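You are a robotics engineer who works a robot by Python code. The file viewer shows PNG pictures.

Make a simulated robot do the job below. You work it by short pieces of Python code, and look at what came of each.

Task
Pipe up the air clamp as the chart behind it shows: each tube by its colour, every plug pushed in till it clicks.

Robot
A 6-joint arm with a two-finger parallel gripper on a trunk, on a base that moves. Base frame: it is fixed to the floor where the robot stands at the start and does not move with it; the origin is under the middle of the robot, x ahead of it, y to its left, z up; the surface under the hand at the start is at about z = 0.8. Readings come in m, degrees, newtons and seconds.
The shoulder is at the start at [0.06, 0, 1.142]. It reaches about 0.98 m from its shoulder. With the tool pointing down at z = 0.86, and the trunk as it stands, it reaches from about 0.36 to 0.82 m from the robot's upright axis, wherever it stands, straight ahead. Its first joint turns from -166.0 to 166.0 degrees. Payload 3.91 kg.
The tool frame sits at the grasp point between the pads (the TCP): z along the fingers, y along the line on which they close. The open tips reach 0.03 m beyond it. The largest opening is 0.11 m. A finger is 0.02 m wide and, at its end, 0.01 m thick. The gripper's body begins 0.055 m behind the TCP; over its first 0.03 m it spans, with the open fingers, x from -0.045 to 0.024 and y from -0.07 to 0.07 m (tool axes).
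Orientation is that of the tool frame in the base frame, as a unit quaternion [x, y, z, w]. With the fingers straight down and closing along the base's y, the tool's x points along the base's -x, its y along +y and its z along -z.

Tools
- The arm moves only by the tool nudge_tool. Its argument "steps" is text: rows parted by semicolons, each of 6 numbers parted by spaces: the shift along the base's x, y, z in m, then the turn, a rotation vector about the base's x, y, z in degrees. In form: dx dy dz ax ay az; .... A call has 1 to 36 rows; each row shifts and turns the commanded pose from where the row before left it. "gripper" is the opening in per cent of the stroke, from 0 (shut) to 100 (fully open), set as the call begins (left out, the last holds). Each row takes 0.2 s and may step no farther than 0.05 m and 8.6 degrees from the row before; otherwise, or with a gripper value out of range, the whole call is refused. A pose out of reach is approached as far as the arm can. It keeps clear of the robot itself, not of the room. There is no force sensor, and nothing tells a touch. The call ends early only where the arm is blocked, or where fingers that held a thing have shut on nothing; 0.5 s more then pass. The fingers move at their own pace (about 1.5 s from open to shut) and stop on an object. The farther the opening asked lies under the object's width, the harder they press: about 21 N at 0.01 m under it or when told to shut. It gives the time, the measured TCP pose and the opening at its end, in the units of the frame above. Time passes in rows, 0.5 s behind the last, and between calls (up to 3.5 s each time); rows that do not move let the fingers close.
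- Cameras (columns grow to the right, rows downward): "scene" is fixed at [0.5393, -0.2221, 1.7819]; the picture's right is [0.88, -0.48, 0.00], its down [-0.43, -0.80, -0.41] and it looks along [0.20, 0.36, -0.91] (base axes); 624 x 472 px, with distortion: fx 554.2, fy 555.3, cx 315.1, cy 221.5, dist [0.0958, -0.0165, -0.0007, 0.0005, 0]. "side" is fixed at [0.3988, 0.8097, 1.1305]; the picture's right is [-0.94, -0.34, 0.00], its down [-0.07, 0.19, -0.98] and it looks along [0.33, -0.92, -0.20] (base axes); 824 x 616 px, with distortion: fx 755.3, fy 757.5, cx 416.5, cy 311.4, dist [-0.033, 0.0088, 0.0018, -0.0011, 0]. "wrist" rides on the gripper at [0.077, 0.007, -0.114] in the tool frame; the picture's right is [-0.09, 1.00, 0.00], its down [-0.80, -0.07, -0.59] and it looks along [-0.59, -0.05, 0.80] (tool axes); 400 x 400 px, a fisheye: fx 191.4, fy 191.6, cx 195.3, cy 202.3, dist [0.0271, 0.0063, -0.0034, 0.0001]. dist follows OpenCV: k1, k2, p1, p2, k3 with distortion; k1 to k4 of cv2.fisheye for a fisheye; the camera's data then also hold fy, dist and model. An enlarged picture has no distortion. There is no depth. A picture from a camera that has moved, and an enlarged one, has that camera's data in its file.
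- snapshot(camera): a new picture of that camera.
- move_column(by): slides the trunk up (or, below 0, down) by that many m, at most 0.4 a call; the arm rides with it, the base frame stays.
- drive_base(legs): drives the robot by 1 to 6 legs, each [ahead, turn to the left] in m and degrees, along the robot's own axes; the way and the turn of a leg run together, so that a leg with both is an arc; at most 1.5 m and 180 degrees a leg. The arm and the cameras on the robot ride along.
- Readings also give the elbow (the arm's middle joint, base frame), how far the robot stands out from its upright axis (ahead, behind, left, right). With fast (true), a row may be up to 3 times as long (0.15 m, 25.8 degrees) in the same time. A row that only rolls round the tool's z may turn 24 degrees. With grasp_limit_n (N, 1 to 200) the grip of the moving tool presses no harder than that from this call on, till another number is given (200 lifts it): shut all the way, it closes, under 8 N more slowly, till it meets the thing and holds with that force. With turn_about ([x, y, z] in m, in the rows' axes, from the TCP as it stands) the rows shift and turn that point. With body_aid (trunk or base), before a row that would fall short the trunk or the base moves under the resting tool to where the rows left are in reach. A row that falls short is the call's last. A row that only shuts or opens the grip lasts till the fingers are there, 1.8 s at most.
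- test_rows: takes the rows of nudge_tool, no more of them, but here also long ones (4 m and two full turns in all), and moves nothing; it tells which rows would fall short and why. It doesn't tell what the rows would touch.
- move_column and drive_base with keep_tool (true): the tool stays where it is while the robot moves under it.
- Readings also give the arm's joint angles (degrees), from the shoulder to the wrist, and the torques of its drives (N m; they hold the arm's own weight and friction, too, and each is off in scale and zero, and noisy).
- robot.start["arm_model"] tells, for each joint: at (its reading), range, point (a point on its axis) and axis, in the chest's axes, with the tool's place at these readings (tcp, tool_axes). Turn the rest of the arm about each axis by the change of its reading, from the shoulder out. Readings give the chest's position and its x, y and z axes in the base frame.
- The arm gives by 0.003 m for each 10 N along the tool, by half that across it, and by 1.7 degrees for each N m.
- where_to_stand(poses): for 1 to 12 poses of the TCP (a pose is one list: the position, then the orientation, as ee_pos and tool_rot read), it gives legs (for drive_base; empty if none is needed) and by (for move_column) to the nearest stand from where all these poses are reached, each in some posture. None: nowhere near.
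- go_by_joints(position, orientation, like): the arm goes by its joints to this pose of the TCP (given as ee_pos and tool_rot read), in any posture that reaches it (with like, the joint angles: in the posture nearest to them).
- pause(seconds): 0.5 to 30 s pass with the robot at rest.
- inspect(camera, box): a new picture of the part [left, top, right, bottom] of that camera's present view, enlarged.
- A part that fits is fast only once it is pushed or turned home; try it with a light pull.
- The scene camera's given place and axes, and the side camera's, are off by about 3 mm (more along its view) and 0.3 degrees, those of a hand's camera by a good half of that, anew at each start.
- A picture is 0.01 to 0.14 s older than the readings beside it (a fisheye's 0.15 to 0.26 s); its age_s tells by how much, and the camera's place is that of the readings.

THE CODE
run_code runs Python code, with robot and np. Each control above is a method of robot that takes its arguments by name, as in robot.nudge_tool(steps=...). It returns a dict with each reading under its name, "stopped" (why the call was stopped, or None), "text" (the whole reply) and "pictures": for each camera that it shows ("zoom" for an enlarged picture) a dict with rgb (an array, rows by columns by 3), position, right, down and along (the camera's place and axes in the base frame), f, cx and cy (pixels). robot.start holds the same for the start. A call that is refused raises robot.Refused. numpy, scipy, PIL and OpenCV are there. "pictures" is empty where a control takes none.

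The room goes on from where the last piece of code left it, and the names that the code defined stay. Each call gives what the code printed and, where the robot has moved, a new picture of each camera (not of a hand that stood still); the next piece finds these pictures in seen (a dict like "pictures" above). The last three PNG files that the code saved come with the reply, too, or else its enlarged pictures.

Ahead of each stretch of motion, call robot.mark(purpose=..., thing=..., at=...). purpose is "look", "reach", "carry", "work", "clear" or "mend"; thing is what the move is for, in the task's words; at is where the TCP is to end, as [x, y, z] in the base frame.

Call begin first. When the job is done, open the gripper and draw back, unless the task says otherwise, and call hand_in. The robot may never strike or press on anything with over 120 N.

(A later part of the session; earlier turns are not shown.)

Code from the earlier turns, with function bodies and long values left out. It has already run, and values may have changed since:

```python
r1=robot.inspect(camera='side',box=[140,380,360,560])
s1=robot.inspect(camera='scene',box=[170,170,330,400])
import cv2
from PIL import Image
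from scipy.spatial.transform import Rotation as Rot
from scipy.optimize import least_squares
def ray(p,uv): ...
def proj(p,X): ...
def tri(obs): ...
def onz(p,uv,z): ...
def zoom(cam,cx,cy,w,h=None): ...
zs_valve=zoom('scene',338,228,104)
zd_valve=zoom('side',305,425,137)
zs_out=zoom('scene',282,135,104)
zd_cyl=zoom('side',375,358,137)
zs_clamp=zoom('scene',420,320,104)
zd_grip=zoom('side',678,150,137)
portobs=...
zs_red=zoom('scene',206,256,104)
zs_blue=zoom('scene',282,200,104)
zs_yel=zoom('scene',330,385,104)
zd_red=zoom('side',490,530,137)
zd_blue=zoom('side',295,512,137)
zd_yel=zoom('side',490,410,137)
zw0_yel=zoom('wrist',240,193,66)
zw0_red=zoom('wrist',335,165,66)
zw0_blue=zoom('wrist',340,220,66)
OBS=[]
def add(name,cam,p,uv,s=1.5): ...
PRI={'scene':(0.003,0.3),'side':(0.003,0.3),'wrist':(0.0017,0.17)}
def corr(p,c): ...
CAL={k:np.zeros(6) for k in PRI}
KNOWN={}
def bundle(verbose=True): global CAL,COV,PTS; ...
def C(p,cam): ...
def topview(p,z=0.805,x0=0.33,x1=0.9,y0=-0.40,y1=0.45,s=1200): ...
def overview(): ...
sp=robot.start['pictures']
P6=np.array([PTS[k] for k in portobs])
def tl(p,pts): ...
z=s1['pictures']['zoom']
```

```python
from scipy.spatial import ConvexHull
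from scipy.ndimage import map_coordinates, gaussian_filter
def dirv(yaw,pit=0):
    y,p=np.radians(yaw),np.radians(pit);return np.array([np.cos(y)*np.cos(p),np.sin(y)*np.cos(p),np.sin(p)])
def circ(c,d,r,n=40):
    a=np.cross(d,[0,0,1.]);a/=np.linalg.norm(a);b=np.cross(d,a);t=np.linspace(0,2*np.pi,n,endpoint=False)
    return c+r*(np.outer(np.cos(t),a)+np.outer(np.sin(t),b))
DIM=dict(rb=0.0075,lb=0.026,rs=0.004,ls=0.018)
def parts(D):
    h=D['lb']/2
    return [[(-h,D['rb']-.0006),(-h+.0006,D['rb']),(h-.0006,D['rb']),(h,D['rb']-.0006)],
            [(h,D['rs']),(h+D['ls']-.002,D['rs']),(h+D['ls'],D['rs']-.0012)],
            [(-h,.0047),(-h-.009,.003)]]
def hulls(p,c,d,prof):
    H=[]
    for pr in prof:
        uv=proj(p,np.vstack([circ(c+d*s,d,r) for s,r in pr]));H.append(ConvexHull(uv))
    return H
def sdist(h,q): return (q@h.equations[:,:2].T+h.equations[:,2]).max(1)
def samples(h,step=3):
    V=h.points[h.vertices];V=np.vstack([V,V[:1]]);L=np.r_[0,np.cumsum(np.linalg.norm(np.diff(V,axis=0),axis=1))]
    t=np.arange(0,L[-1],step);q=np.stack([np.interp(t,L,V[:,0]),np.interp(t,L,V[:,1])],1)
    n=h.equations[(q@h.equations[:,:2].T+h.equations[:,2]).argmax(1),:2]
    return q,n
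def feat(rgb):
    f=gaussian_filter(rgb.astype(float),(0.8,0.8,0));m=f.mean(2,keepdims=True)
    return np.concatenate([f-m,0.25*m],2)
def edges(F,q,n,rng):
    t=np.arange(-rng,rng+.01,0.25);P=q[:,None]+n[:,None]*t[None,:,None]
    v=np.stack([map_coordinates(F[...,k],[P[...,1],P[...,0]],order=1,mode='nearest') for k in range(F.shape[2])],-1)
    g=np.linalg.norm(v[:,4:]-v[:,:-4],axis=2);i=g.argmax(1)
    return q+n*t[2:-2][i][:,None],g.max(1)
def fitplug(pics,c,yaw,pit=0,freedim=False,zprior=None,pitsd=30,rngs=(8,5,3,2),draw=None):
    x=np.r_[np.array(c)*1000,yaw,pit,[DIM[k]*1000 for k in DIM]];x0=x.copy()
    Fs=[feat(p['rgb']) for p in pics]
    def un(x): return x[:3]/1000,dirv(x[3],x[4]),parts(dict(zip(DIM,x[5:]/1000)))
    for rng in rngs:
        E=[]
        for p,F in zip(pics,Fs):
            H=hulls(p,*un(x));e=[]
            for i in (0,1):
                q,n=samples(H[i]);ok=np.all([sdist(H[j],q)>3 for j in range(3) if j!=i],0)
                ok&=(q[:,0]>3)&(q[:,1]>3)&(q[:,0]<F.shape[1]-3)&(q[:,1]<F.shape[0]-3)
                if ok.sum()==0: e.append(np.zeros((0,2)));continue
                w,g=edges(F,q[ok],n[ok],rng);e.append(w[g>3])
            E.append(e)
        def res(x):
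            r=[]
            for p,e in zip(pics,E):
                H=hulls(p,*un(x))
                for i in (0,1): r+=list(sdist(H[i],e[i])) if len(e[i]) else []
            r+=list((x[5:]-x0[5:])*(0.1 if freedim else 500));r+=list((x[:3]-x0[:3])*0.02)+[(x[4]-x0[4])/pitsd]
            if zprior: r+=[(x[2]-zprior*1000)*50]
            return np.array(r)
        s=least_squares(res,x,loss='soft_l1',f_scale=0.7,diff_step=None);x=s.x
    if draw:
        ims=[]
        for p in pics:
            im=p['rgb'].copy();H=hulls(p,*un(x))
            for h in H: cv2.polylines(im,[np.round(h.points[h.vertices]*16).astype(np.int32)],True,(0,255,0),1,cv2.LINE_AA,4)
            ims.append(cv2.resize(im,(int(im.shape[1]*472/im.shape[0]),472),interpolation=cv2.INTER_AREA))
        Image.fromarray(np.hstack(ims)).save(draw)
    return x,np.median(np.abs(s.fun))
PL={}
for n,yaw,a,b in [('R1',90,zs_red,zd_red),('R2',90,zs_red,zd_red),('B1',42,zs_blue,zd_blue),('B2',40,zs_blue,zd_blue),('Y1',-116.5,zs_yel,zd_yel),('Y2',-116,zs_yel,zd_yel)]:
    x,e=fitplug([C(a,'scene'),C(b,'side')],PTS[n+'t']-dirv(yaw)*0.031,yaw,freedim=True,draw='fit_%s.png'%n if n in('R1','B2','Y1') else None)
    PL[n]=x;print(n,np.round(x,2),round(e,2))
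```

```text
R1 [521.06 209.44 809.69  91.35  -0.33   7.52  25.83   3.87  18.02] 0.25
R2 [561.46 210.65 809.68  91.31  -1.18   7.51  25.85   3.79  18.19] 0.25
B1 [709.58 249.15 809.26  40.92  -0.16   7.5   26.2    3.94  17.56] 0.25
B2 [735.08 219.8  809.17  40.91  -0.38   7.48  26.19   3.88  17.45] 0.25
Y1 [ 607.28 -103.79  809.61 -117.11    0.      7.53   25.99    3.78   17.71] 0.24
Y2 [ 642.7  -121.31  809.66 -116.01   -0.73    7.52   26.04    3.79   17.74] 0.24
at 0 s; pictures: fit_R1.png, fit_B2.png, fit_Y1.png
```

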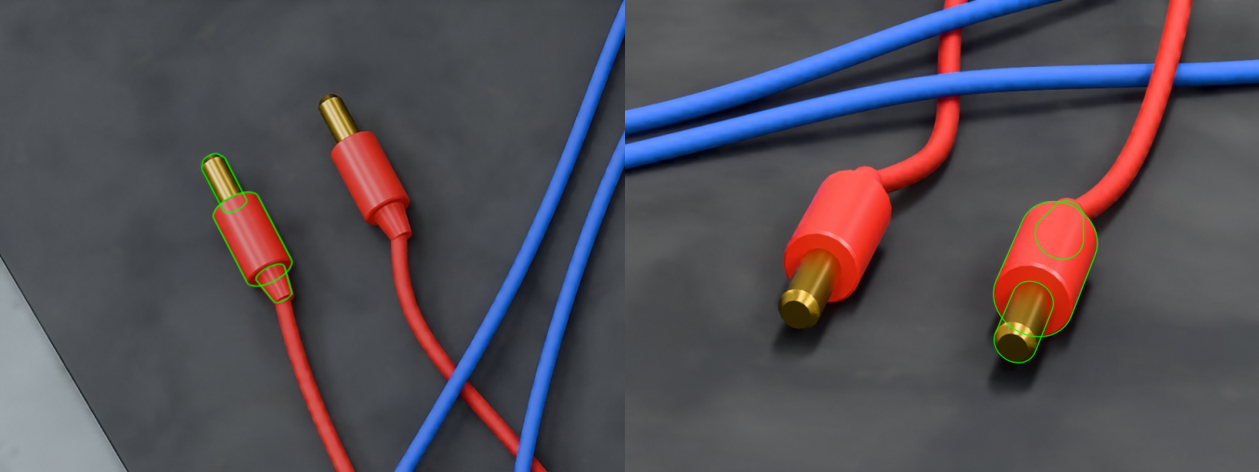

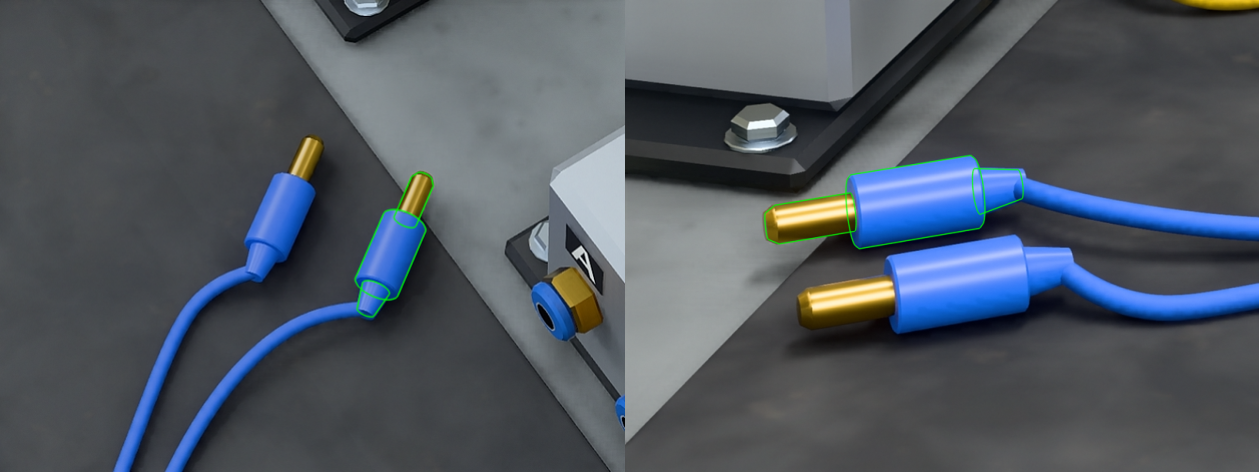

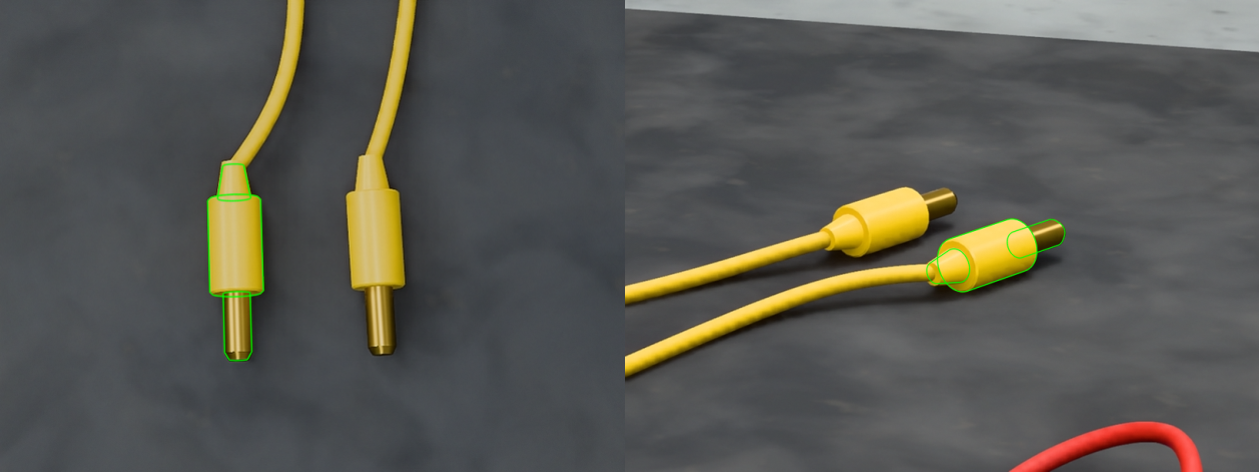

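```python
from scipy.interpolate import CubicSpline, PchipInterpolator
from scipy.special import comb
R0=np.diag([-1.,1,-1])
def Rtool(yaw,t): return Rot.from_euler('z',yaw,degrees=True).as_matrix()@Rot.from_euler('y',-t,degrees=True).as_matrix()@R0
CMD=dict(p=np.array(robot.start['ee_pos']),yaw=0.,t=0.)
def bez(P,s):
    P=np.array(P);n=len(P)-1;s=np.asarray(s)[:,None]
    return sum(comb(n,i)*(1-s)**(n-i)*s**i*P[i] for i in range(n+1))
def sm(u): u=np.clip(u,0,1);return u*u*(3-2*u)
def plan(ctrl,yaw,t,vmax=0.035,wmax=8.0,rot=(0,1),start=None,nmin=2):
    st=start or CMD
    P=bez([st['p']]+list(ctrl),np.linspace(0,1,400));L=np.r_[0,np.cumsum(np.linalg.norm(np.diff(P,axis=0),axis=1))]+np.arange(400)*1e-12
    for n in range(nmin,80):
        u=np.linspace(0,1,n+1);s=sm(u)*L[-1]
        Q=np.stack([np.interp(s,L,P[:,k]) for k in range(3)],1)
        w=sm((u-rot[0])/(rot[1]-rot[0]));Y=st['yaw']+(yaw-st['yaw'])*w;T=st['t']+(t-st['t'])*w
        if np.linalg.norm(np.diff(Q,axis=0),axis=1).max()<=vmax and np.hypot(np.diff(Y),np.diff(T)).max()<=wmax: break
    return [dict(p=Q[i],yaw=Y[i],t=T[i]) for i in range(1,n+1)]
def rows(poses,start=None):
    a=start or CMD;out=[]
    for b in poses:
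        rv=Rot.from_matrix(Rtool(b['yaw'],b['t'])@Rtool(a['yaw'],a['t']).T).as_rotvec(degrees=True)
        out.append(' '.join(['%.5f'%v for v in b['p']-a['p']]+['%.3f'%v for v in rv]));a=b
    return '; '.join(out)
LOG=[]
def run(poses,**kw):
    global CMD,last
    last=robot.nudge_tool(steps=rows(poses),**kw);CMD=dict(poses[-1])
    Rm=Rot.from_quat(last['tool_rot']).as_matrix()
    er=Rot.from_matrix(Rm@Rtool(CMD['yaw'],CMD['t']).T).as_rotvec(degrees=True)
    LOG.append((dict(CMD),{k:v for k,v in last.items() if k!='pictures'}))
    print('t',last['t'],'rows',len(poses),'stopped',last['stopped'],'pos',last['ee_pos'],'err mm',np.round((np.array(last['ee_pos'])-CMD['p'])*1000,1),'rot err',np.round(er,2),'grip',last['grip_width'])
    print('   q',last['joint angles'],'tau',last['joint torques'],'chest',last['chest position'])
    return last
def gpose(c,yaw,t,clear=0.001,fwd=0.002):
    # TCP so that the rear finger corner is `clear` over the mat and the barrel's middle is fwd ahead of the finger's middle
    tr=np.radians(t);zp=0.03-((0.0075-clear)-(0.0105+fwd)*np.sin(tr))/np.cos(tr)
    off=np.array([-fwd,0,zp]);return np.array(c)-Rtool(yaw,t)@off,off
PY=5.33;PD=dirv(PY);PN=dirv(PY+90);UP=np.array([0,0,1.])
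seq=[]
for n,port,t in [('Y1','P',10),('Y2','OUT',12),('B1','A',10),('R1','B',10),('B2','OPEN',15),('R2','CLAMP',10)]:
    g,off=gpose(PL[n][:3]/1000,PL[n][3],t)
    e=PTS[port]-PD*0.008-Rtool(PY,t)@off
    print(n,g,port,e,off)
    print(robot.test_rows(steps=rows([dict(p=g,yaw=PL[n][3],t=t),dict(p=e,yaw=PY,t=t)]))['text'])
```

```text
Y1 [ 0.6102 -0.0981  0.8345] P [0.7494 0.1125 0.8733] [-0.002   0.      0.0256]
every row is in reach
Y2 [ 0.6459 -0.1147  0.8347] OUT [0.7262 0.3514 0.8735] [-0.002  0.     0.026]
every row is in reach
B1 [0.7047 0.2449 0.8341] A [0.7452 0.1583 0.8733] [-0.002   0.      0.0256]
every row is in reach
R1 [0.5212 0.203  0.8346] B [0.7537 0.0667 0.8734] [-0.002   0.      0.0256]
every row is in reach
B2 [0.7284 0.214  0.8344] OPEN [ 0.7818 -0.261   0.8737] [-0.002   0.      0.0266]
every row is in reach
R2 [0.5616 0.2042 0.8346] CLAMP [ 0.7703 -0.1116  0.8733] [-0.002   0.      0.0256]
every row is in reach
at 0 s; pictures: scene, wrist, side
```

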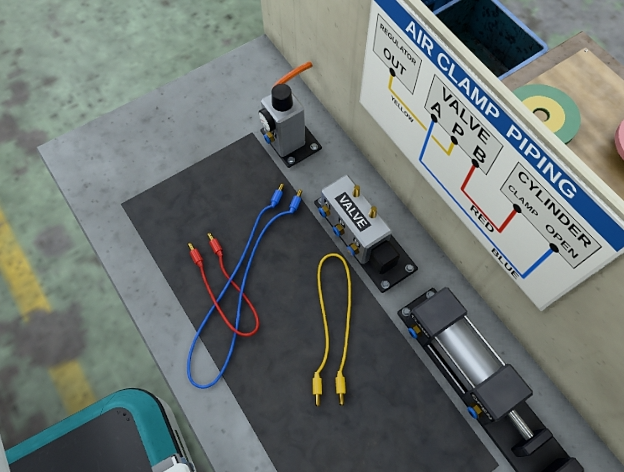

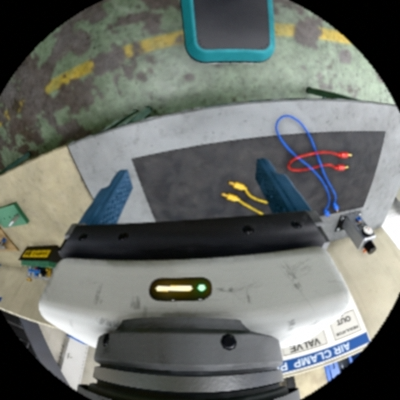

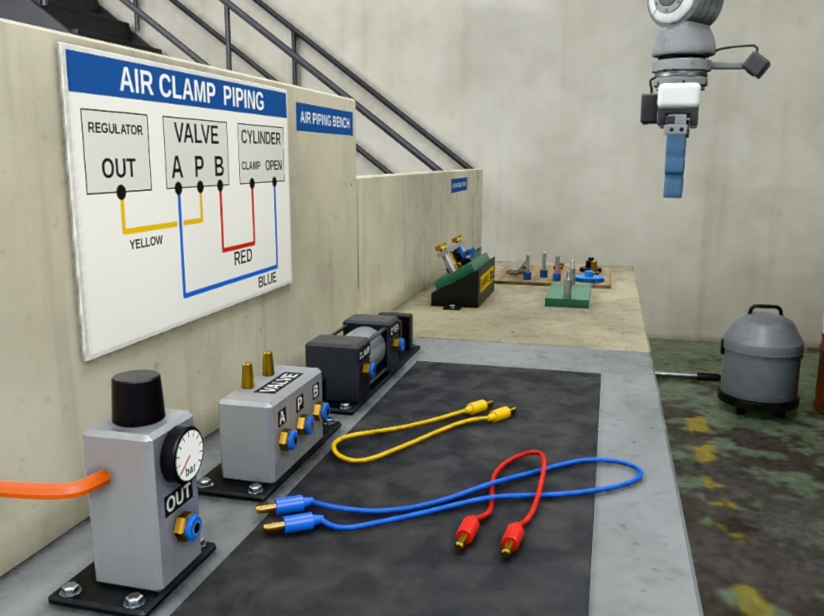

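```python
zw0_fl=zoom('wrist',125,185,66);zw0_fr=zoom('wrist',265,175,66)
g,off=gpose(PL['Y1'][:3]/1000,PL['Y1'][3],10)
robot.mark(purpose='reach',thing='yellow tube, first plug',at=g.tolist())
h=g+UP*0.022
r=run(plan([h+UP*0.12,h],PL['Y1'][3],10,wmax=8.4),gripper=30)
def at(cam,X,w,h=None):
    p=C(last['pictures'][cam],cam) if cam in last['pictures'] else C(robot.snapshot(camera=cam)['pictures'][cam],cam)
    u,v=proj(p,X)[0];W,H={'scene':(624,472),'side':(824,616),'wrist':(400,400)}[cam];hh=h or w*H/W
    return zoom(cam,np.clip(u,w/2,W-w/2),np.clip(v,hh/2,H-hh/2),w,h)
c=PL['Y1'][:3]/1000
h1_side=at('side',c+UP*0.05,137);h1_w=at('wrist',c,80);h1_w2=at('wrist',c,150);h1_sc=at('scene',c,104)
def sheet(ps,name,H=613):
    Image.fromarray(np.hstack([cv2.resize(p['rgb'] if isinstance(p,dict) else p,None,fx=H/(p['rgb'] if isinstance(p,dict) else p).shape[0],fy=H/(p['rgb'] if isinstance(p,dict) else p).shape[0],interpolation=cv2.INTER_CUBIC) for p in ps])).save(name)
sheet([h1_side],'a.png');sheet([h1_w,h1_w2],'b.png',800);sheet([zw0_fl,zw0_fr],'c.png',800)
```

```text
t 4.7 rows 21 stopped None pos [0.6115, -0.0998, 0.8547] err mm [ 1.3 -1.7 -1.8] rot err [-0.02 -0.05  0.19] grip 0.0338
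   q [6.7, 53.3, 0.0, 94.7, -15.9, 36.7, 123.5] tau [-0.76, -25.86, -1.63, -3.64, 0.02, 0.22, -0.33] chest [0.001, -0.0009, 1.1417]
at 5 s; pictures: scene, wrist, side, a.png, b.png, c.png
```

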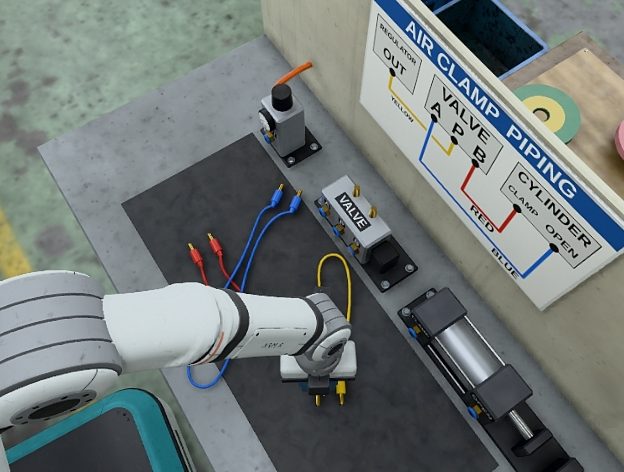

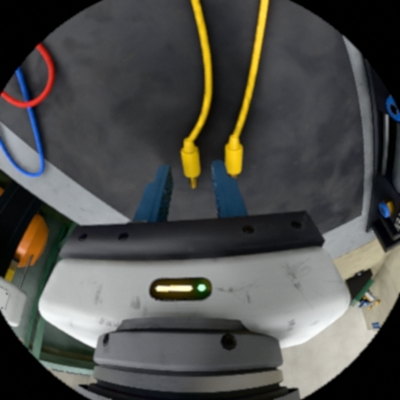

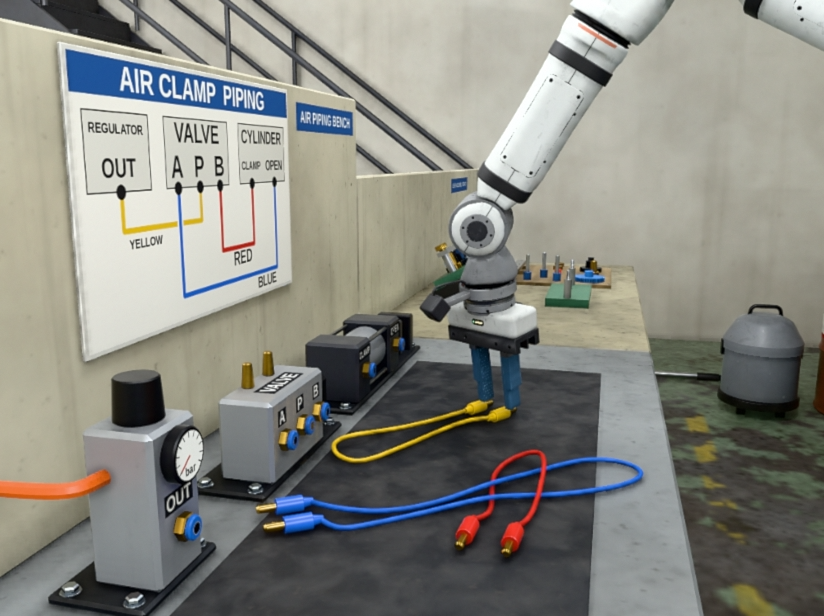

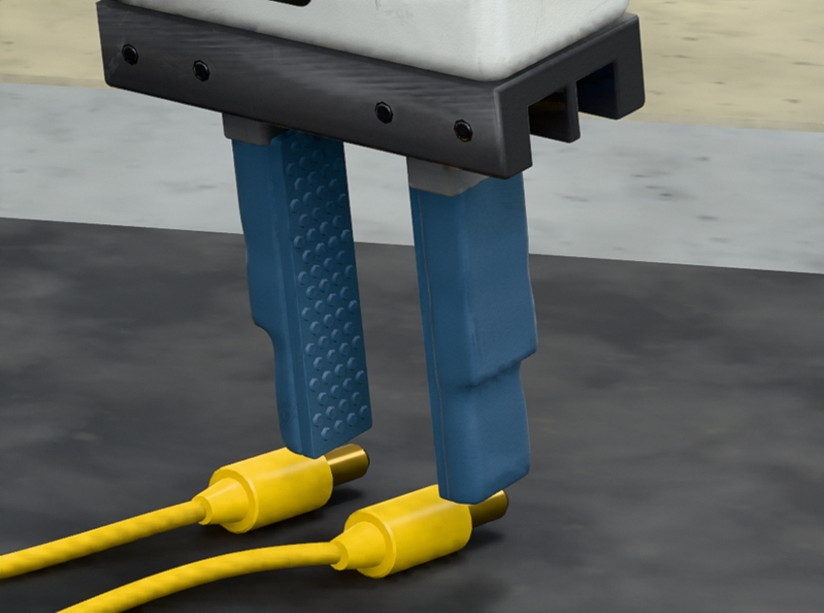

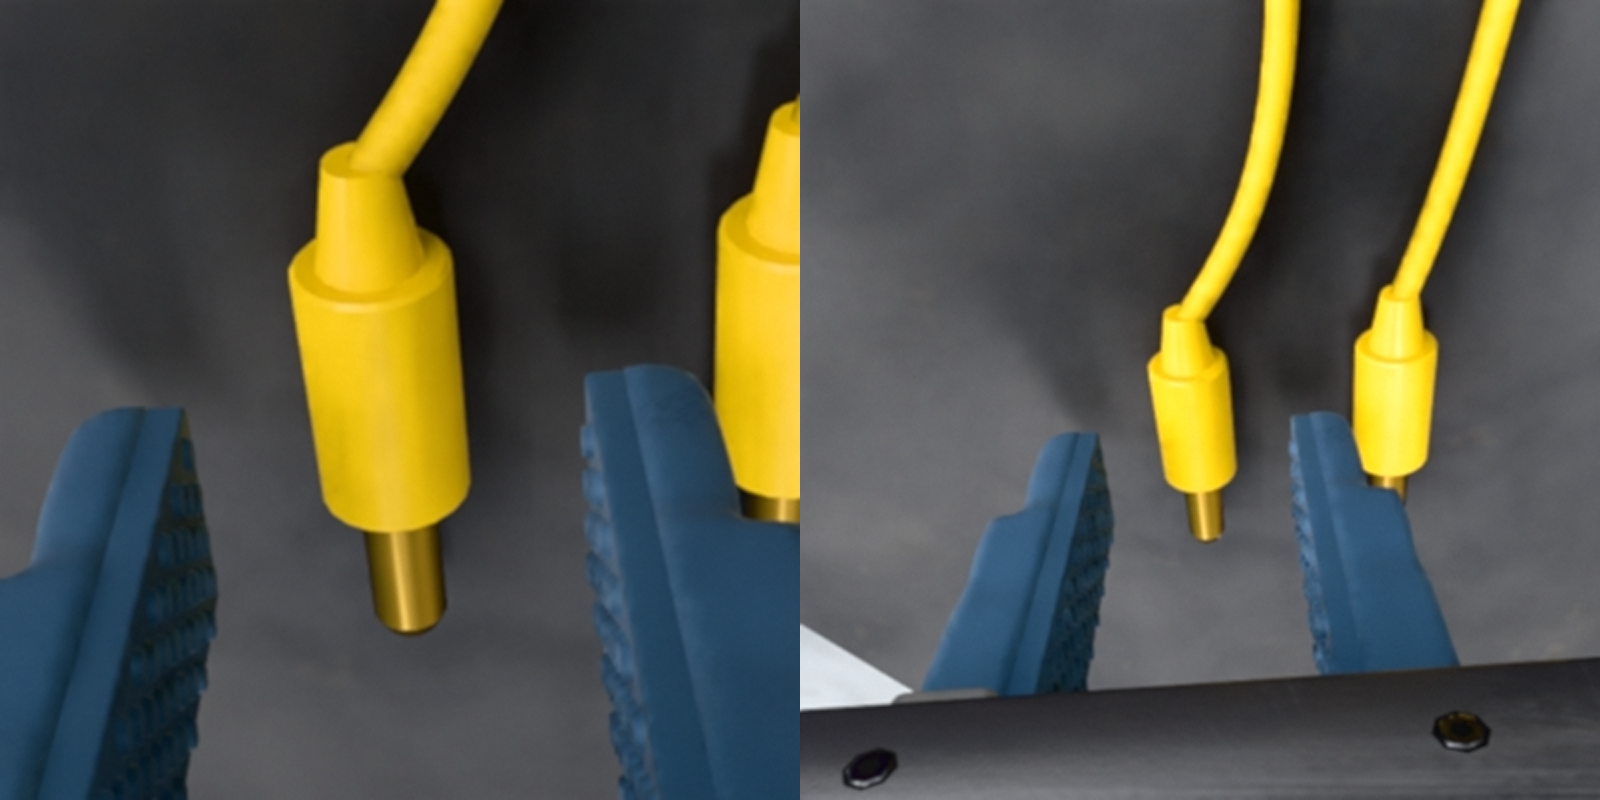

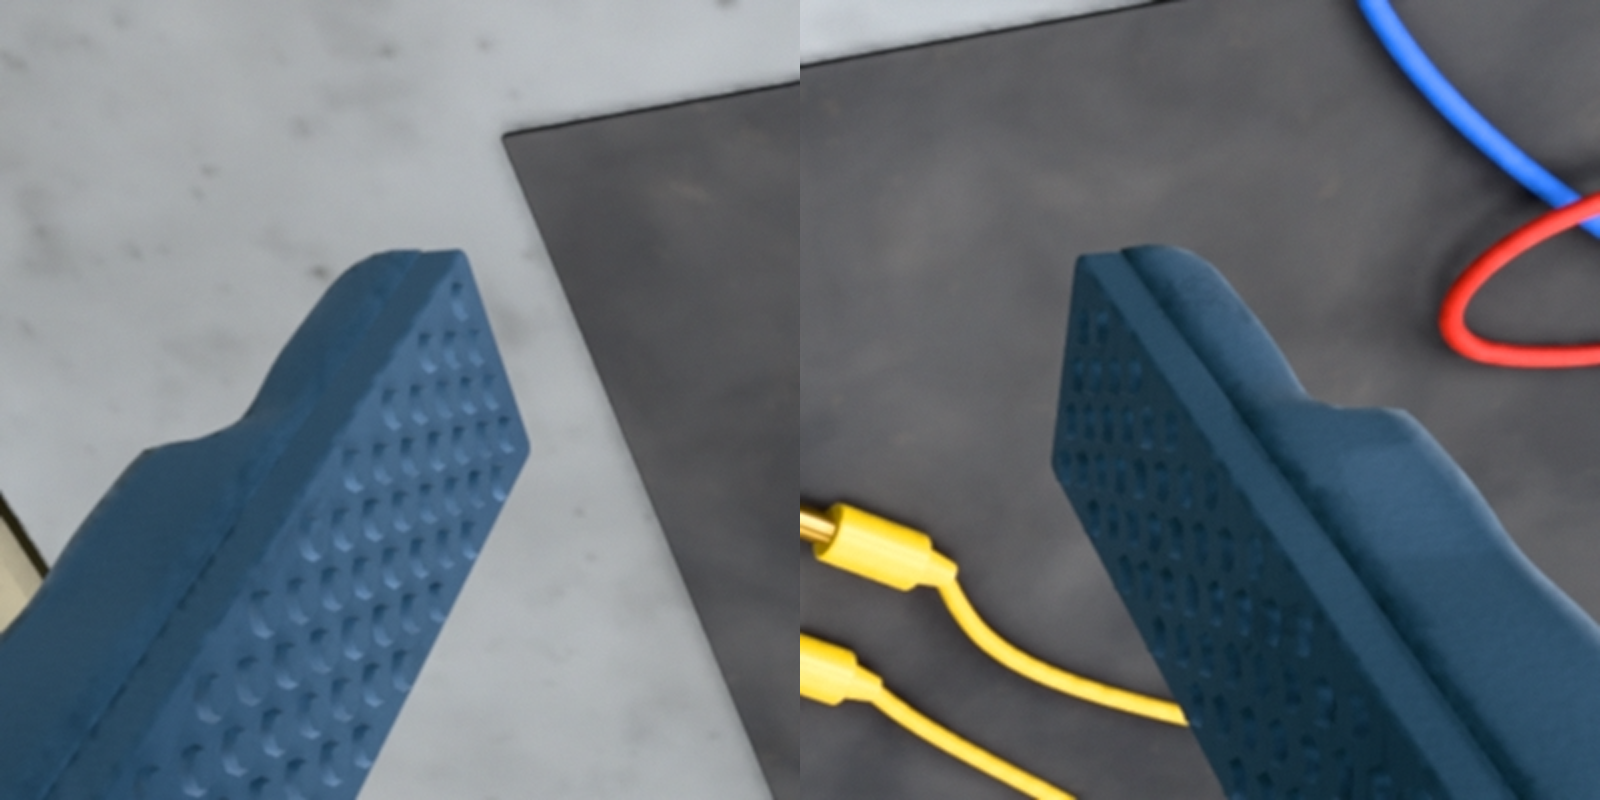

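```python
AM=robot.start['arm_model']
def fk(r):
    q=r['joint angles'];T=np.eye(4)
    for i in range(7):
        a=np.array(AM['axis'][i]);
        if np.linalg.norm(a)<.5: continue
        a=a/np.linalg.norm(a);R=Rot.from_rotvec(a*np.radians(q[i]-AM['at'][i])).as_matrix();M=np.eye(4);M[:3,:3]=R;pt=np.array(AM['point'][i]);M[:3,3]=pt-R@pt;T=T@M
    return np.array(r['chest position'])+(T@np.r_[AM['tcp'],1])[:3]
print('fk',fk(robot.start),fk(last),'cmd',CMD['p'])
sn=robot.snapshot(camera='wrist');print(sn['text'])
def intool(p,r):
    R=Rot.from_quat(r['tool_rot']).as_matrix();q=dict(p)
    q['position']=R.T@(p['position']-np.array(r['ee_pos']))
    for k in('right','down','along'): q[k]=R.T@p[k]
    return q
for p,r in((zw0_fl,robot.start),(h1_w,last)):
    q=intool(p,r);print([q[k] for k in('position','right','down','along')])
WT={k:(intool(zw0_fl,robot.start)[k]+intool(h1_w,last)[k])/2 for k in('position','right','down','along')}
def WC(p,c=None):
    q=dict(p);q.update(WT);return corr(q,WCAL if c is None else c)
hf=lambda u,v:((u+.5)/2-.5,(v+.5)/2-.5)
fo=[(zw0_fl,hf(464,251),1,-1,.11),(zw0_fl,hf(530,450),-1,-1,.11),(zw0_fr,hf(282,256),1,1,.11),(zw0_fr,hf(252,465),-1,1,.11),(h1_w,hf(183,408),1,-1,.0335),(h1_w,hf(586,374),1,1,.0335)]
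def res(x):
    r=list(x[:3]/(0.0017*np.array([.7,.7,1.4])))+list(x[3:6]/np.radians(.12))+[(x[6]-.0105)/.002,x[7]/.001,(x[8]-.03)/.0005]
    for p,uv,a,b,w in fo: r+=list((proj(WC(p,x[:6]),np.array([a*x[6],b*(w/2+x[7]),x[8]]))[0]-uv)/1.0)
    return r
s=least_squares(res,np.r_[np.zeros(6),.0105,0,.03],x_scale=.001);print(s.x*1000,np.round(s.fun,1));WCAL=s.x[:6]
Rm=Rot.from_quat(last['tool_rot']).as_matrix();pm=np.array(last['ee_pos'])
def WW(p,pos=None,R=None):
    q=WC(p);pos=np.array(last['ee_pos']) if pos is None else pos;R=Rot.from_quat(last['tool_rot']).as_matrix() if R is None else R
    q['position']=pos+R@q['position']
    for k in('right','down','along'): q[k]=R@q[k]
    return q
x,e=fitplug([WW(h1_w)],PL['Y1'][:3]/1000,PL['Y1'][3],rngs=(14,8,5,3,2),pitsd=0.02,draw='a.png');print(x,e,PL['Y1'])
x,e=fitplug([WW(h1_w2)],PL['Y1'][:3]/1000,PL['Y1'][3],pitsd=0.02);print(x,e)
x,e=fitplug([WW(h1_w2)],PL['Y2'][:3]/1000,PL['Y2'][3],pitsd=0.02);print(x,e,PL['Y2'])
print('side corners',proj(C(h1_side,'side'),np.array([pm+Rm@np.array([a*s.x[6],b*(.0335/2+s.x[7]),s.x[8]]) for a,b in((1,1),(-1,1),(1,-1))])),'seen (314,458) (372,428) (440,497)')
sheet([h1_sc],'b.png')
```

```text
fk [ 0.4152 -0.2056  1.1193] [ 0.6118 -0.0994  0.855 ] cmd [ 0.6102 -0.0981  0.8565]
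taken
[array([ 0.0767,  0.0074, -0.1143]), array([-0.0864,  0.9963,  0.    ]), array([-0.8008, -0.0694, -0.5949]), array([-0.5927, -0.0513,  0.8038])]
[array([ 0.0784,  0.0074, -0.1141]), array([-0.0901,  0.996 ,  0.0018]), array([-0.7998, -0.0712, -0.5961]), array([-0.5935, -0.0551,  0.8028])]
[ 2.0398  1.3917 -0.2253 -0.7846  1.0949  0.876   9.6013  0.9329 30.154 ] [ 1.7  1.2 -0.1 -0.4  0.5  0.4 -0.4  0.9  0.3 -0.5 -0.1  0.2 -0.3 -1.2 -0.1  1.2  0.5  0.5 -0.1  0.1  0.3]
[ 608.5581 -103.5349  808.4186 -117.1171   -0.0031    7.5004   26.        3.9996   17.9999] 0.26604920925279174 [ 607.2776 -103.7931  809.6072 -117.1144    0.0022    7.5257   25.988     3.783    17.7131]
[ 608.4772 -103.3965  808.0703 -117.0152   -0.0006    7.5001   26.        3.9999   18.    ] 0.2653827387959211
[ 643.9053 -121.0013  808.7416 -115.7785   -0.0001    7.5      26.        4.       18.    ] 0.2655085279206446 [ 642.7049 -121.3099  809.6587 -116.0074   -0.7349    7.5219   26.0352    3.7892   17.741 ]
side corners [[311.034  457.5943]
 [368.5299 424.844 ]
 [436.4043 496.4188]] seen (314,458) (372,428) (440,497)
at 5 s; pictures: a.png, b.png
```

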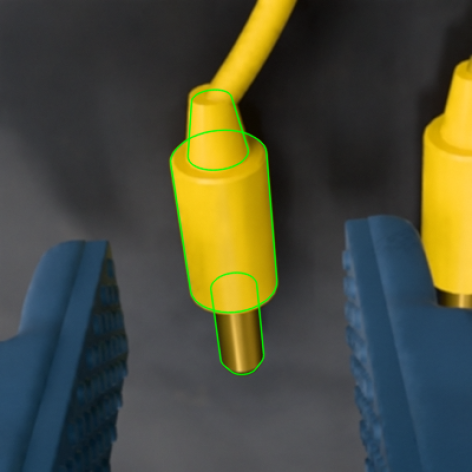

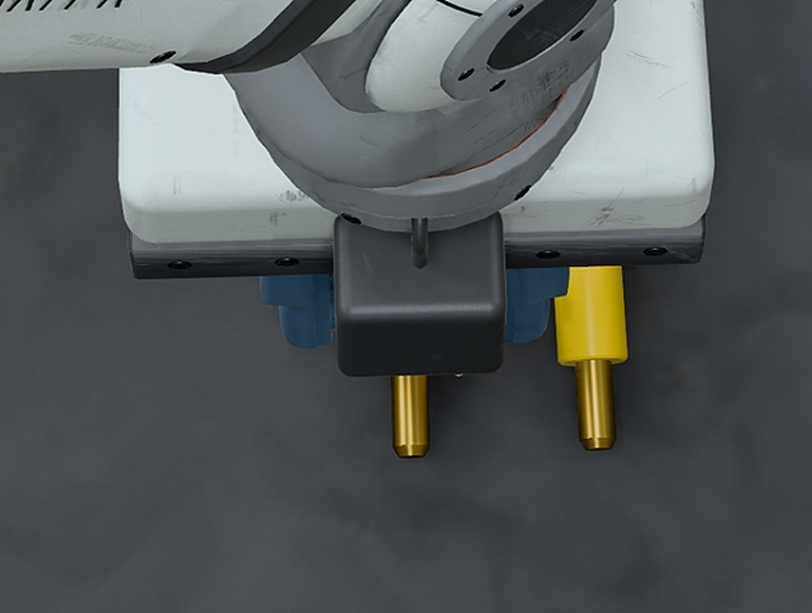

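```python
CMD['p']=CMD['p']+np.array([0.0013,-0.0015,-0.0015])
g,off=gpose([0.6083,-0.1036,0.8094],-117.1,10)
run(plan([g],-117.1,10,vmax=0.012))
run([dict(CMD)],gripper=0)
def TC(p):
    # hand camera in a levelled tool frame: x forward (plug direction), z up, origin TCP
    return WW(p,np.zeros(3),Rtool(0,CMD['t']))
def held(name='a.png',c0=None,yaw=0,pit=0,w=80):
    c0=Rtool(0,CMD['t'])@off if c0 is None else c0
    p=zoom('wrist',192,180,w)
    x,e=fitplug([TC(p)],c0,yaw,pit,rngs=(8,5,3,2),draw=name);print('held (levelled tool frame)',np.round(x[:5],2),round(e,2));return x,p
print(Rtool(0,10)@off*1000)
x,gw=held()
gs=at('side',g-UP*0.01,137);sheet([gs,gw],'b.png')
```

```text
t 5.5 rows 2 stopped None pos [0.61, -0.0965, 0.8349] err mm [-1.2  1.4  0.6] rot err [-0.02 -0.05  0.18] grip 0.0338
   q [6.6, 55.6, 0.0, 94.1, -16.6, 34.9, 124.4] tau [-1.15, -24.82, -1.52, -3.53, 0.12, 0.44, -0.32] chest [0.0007, -0.0009, 1.1418]
t 6.2 rows 1 stopped None pos [0.6101, -0.0963, 0.8349] err mm [-1.1  1.6  0.6] rot err [-0.02 -0.05  0.18] grip 0.0137
   q [6.6, 55.6, 0.0, 94.1, -16.5, 35.0, 124.4] tau [-0.62, -24.95, -1.49, -3.88, 0.03, 0.32, -0.31] chest [0.0007, -0.0008, 1.1417]
[  6.4157   0.     -24.8675]
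held (levelled tool frame) [ 10.87  -0.78 -31.53  -0.29   4.79] 0.85
at 6 s; pictures: scene, wrist, side, a.png, b.png
```

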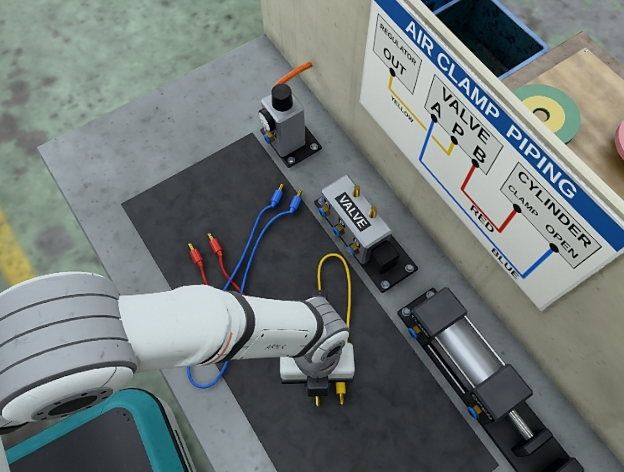

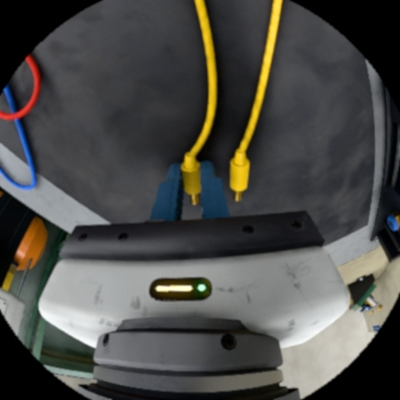

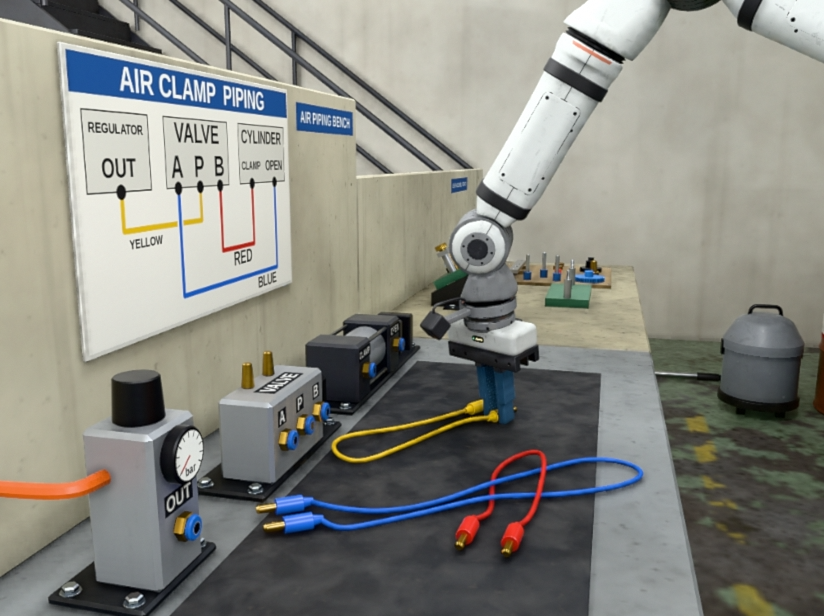

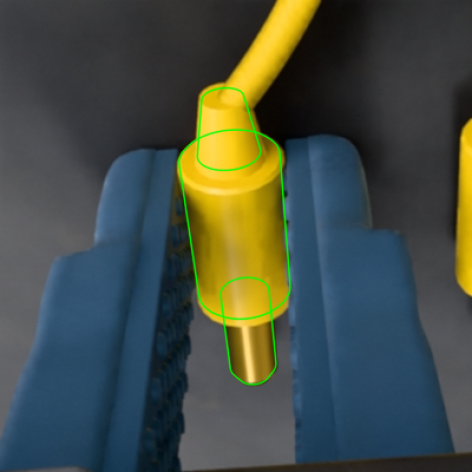

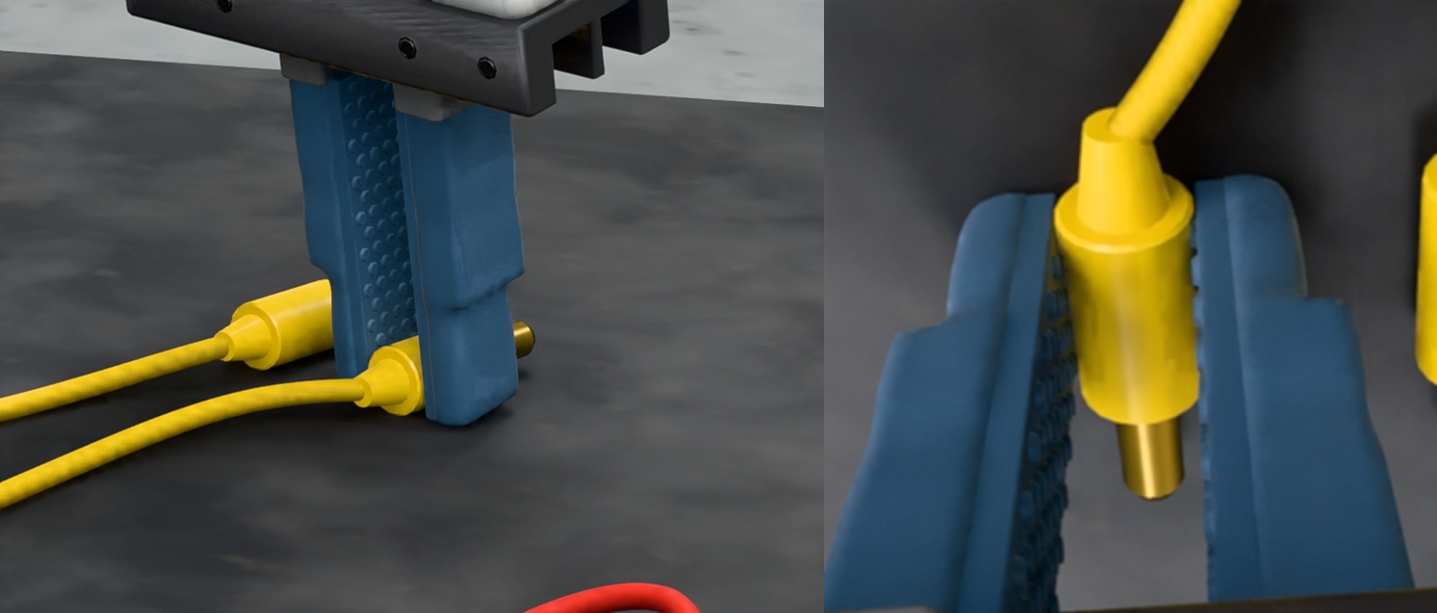

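```python
def tcp_for(port,gap,t=None):
    # gap: from the stem's tip to the port's face (negative: inside)
    t=CMD['t'] if t is None else t
    return PTS[port]-PD*(0.031+gap)-Rtool(PY,t)@off
pre=tcp_for('P',0.006)
robot.mark(purpose='carry',thing='yellow plug to valve port P',at=pre.tolist())
run(plan([CMD['p']+UP*0.09,pre-PD*0.09+UP*0.02,pre],PY,10,vmax=0.025,wmax=8.4,rot=(0.05,0.95)))
w1=zoom('wrist',194,190,66);d1=at('side',PTS['P']-PD*0.025,137);c1=at('scene',PTS['P'],104)
sheet([w1],'a.png',800);sheet([d1],'b.png');sheet([c1],'c.png',472)
```

```text
t 11.6 rows 25 stopped None pos [0.7197, 0.1095, 0.8722] err mm [-0.9 -0.3 -1.1] rot err [ 0.01 -0.11 -0.15] grip 0.0137
   q [-9.7, 57.5, 0.0, 80.5, -1.5, 32.0, 5.6] tau [-0.98, -28.0, -1.54, -5.09, 0.18, -0.02, -0.29] chest [0.0009, -0.0009, 1.1417]
at 12 s; pictures: scene, wrist, side, a.png, b.png, c.png
```

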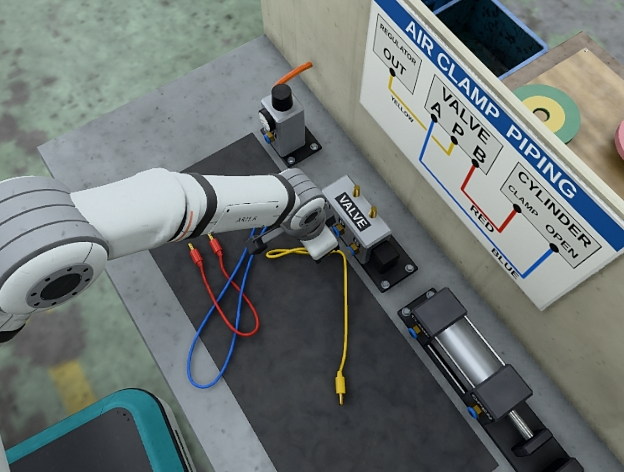

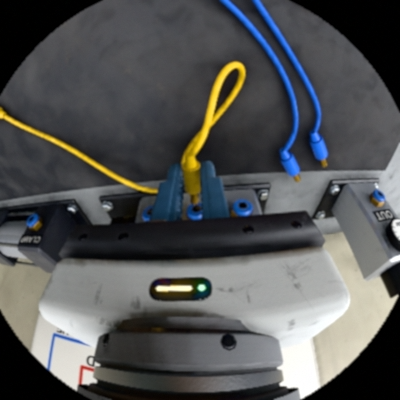

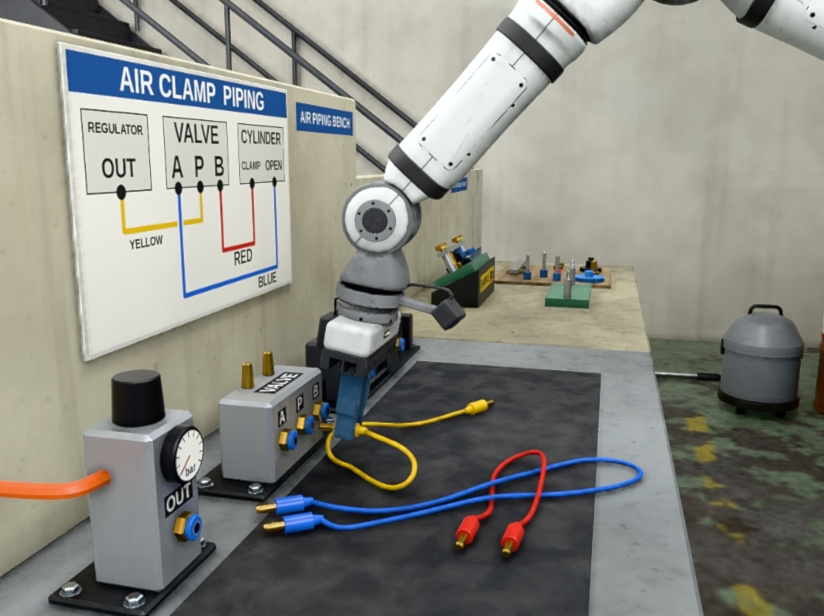

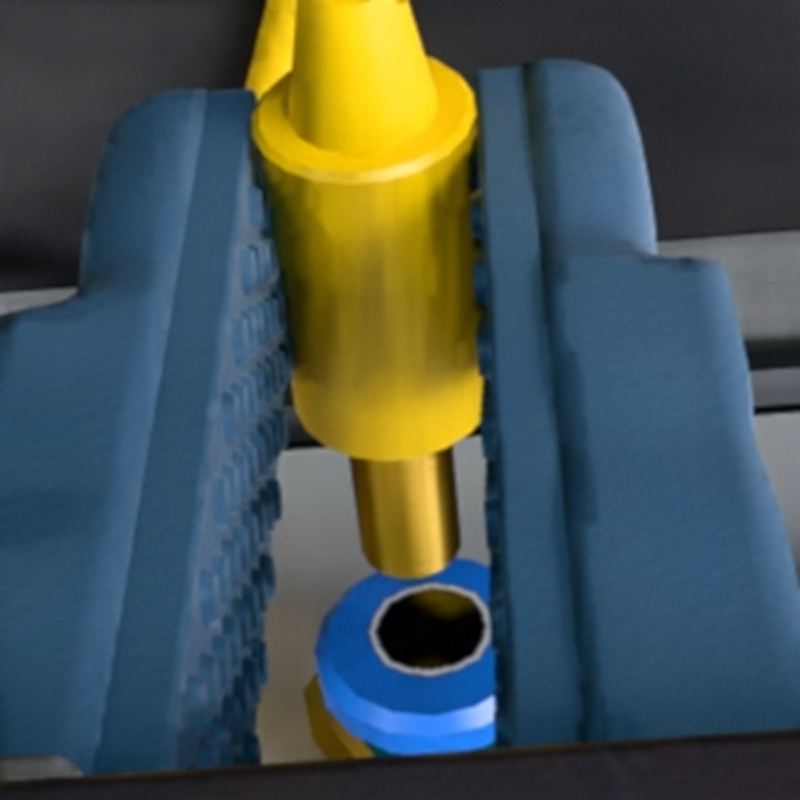

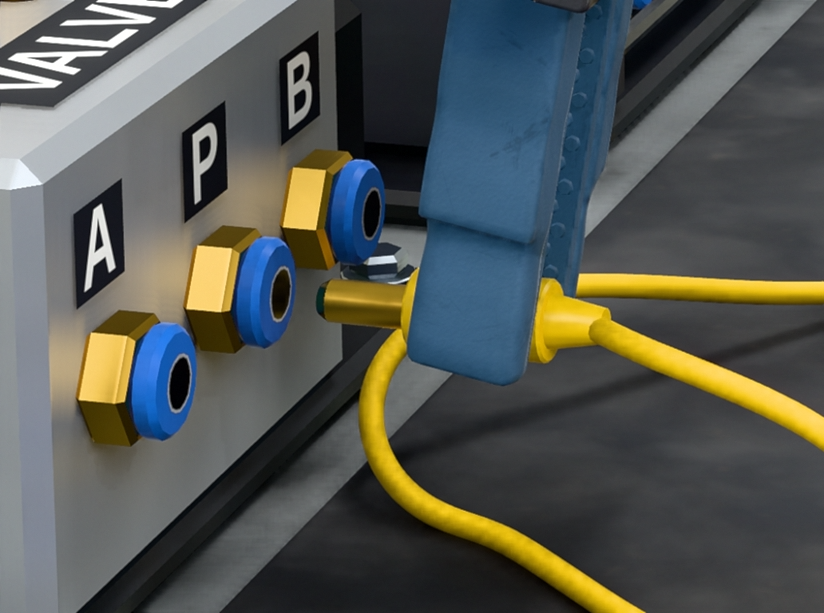

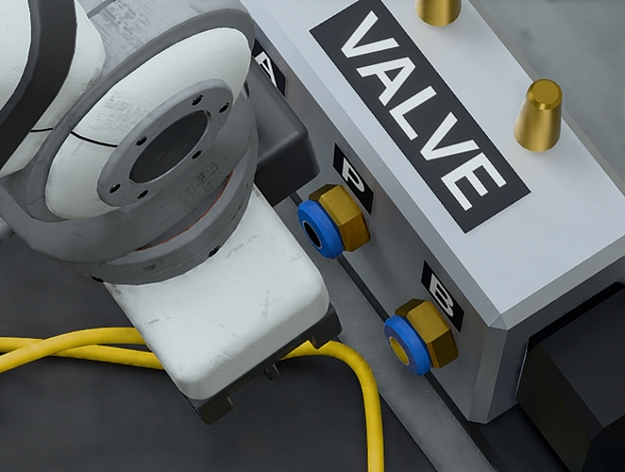

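```python
def onplane(p,uv,X0,n):
    o,d=ray(p,uv);return o+d*((X0-o)@n)/(d@n)
def align(port,w,d,hole_w,stem_w,tip_d,rear_d):
    # returns offsets of the plug's tip against the port: gap, left, up (mm) and its pitch
    tw=TC(w);sd=C(d,'side');lat=0;zc=(Rtool(0,CMD['t'])@off)[2]
    for it in range(4):
        X0=PTS[port]+PN*lat
        T=onplane(sd,tip_d,X0,PN);Rr=onplane(sd,rear_d,X0,PN);up=(T-PTS[port])[2]
        S=onz(tw,hf(*stem_w),zc);Hh=onz(tw,hf(*hole_w),zc-up);lat=S[1]-Hh[1]
    pit=np.degrees(np.arctan2((T-Rr)[2],(T-Rr)@PD))
    print('gap %.2f left %.2f up %.2f pitch %.2f len %.1f'%(-(T-PTS[port])@PD*1e3,lat*1e3,up*1e3,pit,np.linalg.norm(T-Rr)*1e3),'stem',S*1e3,'hole',Hh*1e3,'hole px',proj(sd,PTS[port]))
    c=T-dirv(PY,pit)*0.031;im=d['rgb'].copy()
    prof=parts(DIM);prof[2]=[(-.013,.0048),(-.023,.0033)]
    im=cv2.resize(im,None,fx=2,fy=2,interpolation=cv2.INTER_CUBIC)
    for h in hulls(sd,c,dirv(PY,pit),prof): cv2.polylines(im,[np.round((h.points[h.vertices]*2+.5)*16).astype(np.int32)],True,(255,0,255),1,cv2.LINE_AA,4)
    u,v=(proj(sd,T)[0]*2).astype(int);Image.fromarray(im[max(v-220,0):v+280,max(u-300,0):u+800]).save('al.png')
    return -(T-PTS[port])@PD,lat,up,pit
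a=align('P',w1,d1,(432,628),(409.5,530),(321,301),(604,327))
```

```text
gap 7.40 left -0.89 up -0.93 pitch -0.25 len 53.8 stem [ 34.0271  -0.4228 -24.8675] hole [ 44.9139   0.4667 -23.9381] hole px [[280.8109 294.0886]]
at 12 s; pictures: al.png
```

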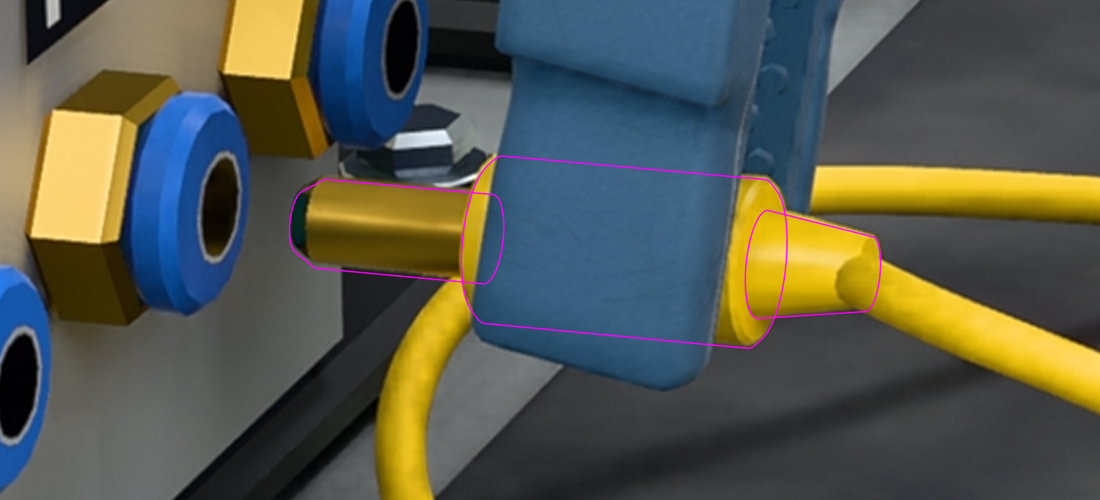

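```python
def P_(p,**k): d=dict(CMD);d['p']=np.array(p);d.update(k);return d
def insert(name,gap,lat,up,depth,dt=0):
    p0=CMD['p']-PN*lat-UP*up;t=CMD['t']+dt
    if dt:
        tip=off+Rtool(0,CMD['t']).T@np.array([0.031,0,0]);p0=p0+(Rtool(PY,CMD['t'])-Rtool(PY,t))@tip
    end=p0+PD*(gap+depth);robot.mark(purpose='work',thing=name,at=end.tolist())
    s=[max(gap-0.0045,0.001),gap-0.001]+list(gap+np.linspace(0.002,depth,6))
    return run([P_(p0+PD*v,t=t) for v in s])
insert('push yellow plug into valve port P',0.0074,-0.0009,-0.0008,0.019)
def look(port):
    global w1,d1
    w1=zoom('wrist',194,190,66);d1=at('side',PTS[port]-PD*0.025,137)
    sheet([w1],'a.png',800);sheet([d1],'b.png')
look('P')
```

```text
t 13.6 rows 8 stopped None pos [0.7415, 0.112, 0.8741] err mm [-5.3 -1.1 -0. ] rot err [-0.03  0.7  -0.15] grip 0.0134
   q [-9.6, 60.5, 0.0, 73.5, -1.2, 36.8, 5.2] tau [-0.21, -32.32, -1.53, -10.63, 0.0, -2.82, -0.31] chest [-0.0012, -0.0005, 1.1409]
at 14 s; pictures: scene, wrist, side, a.png, b.png
```

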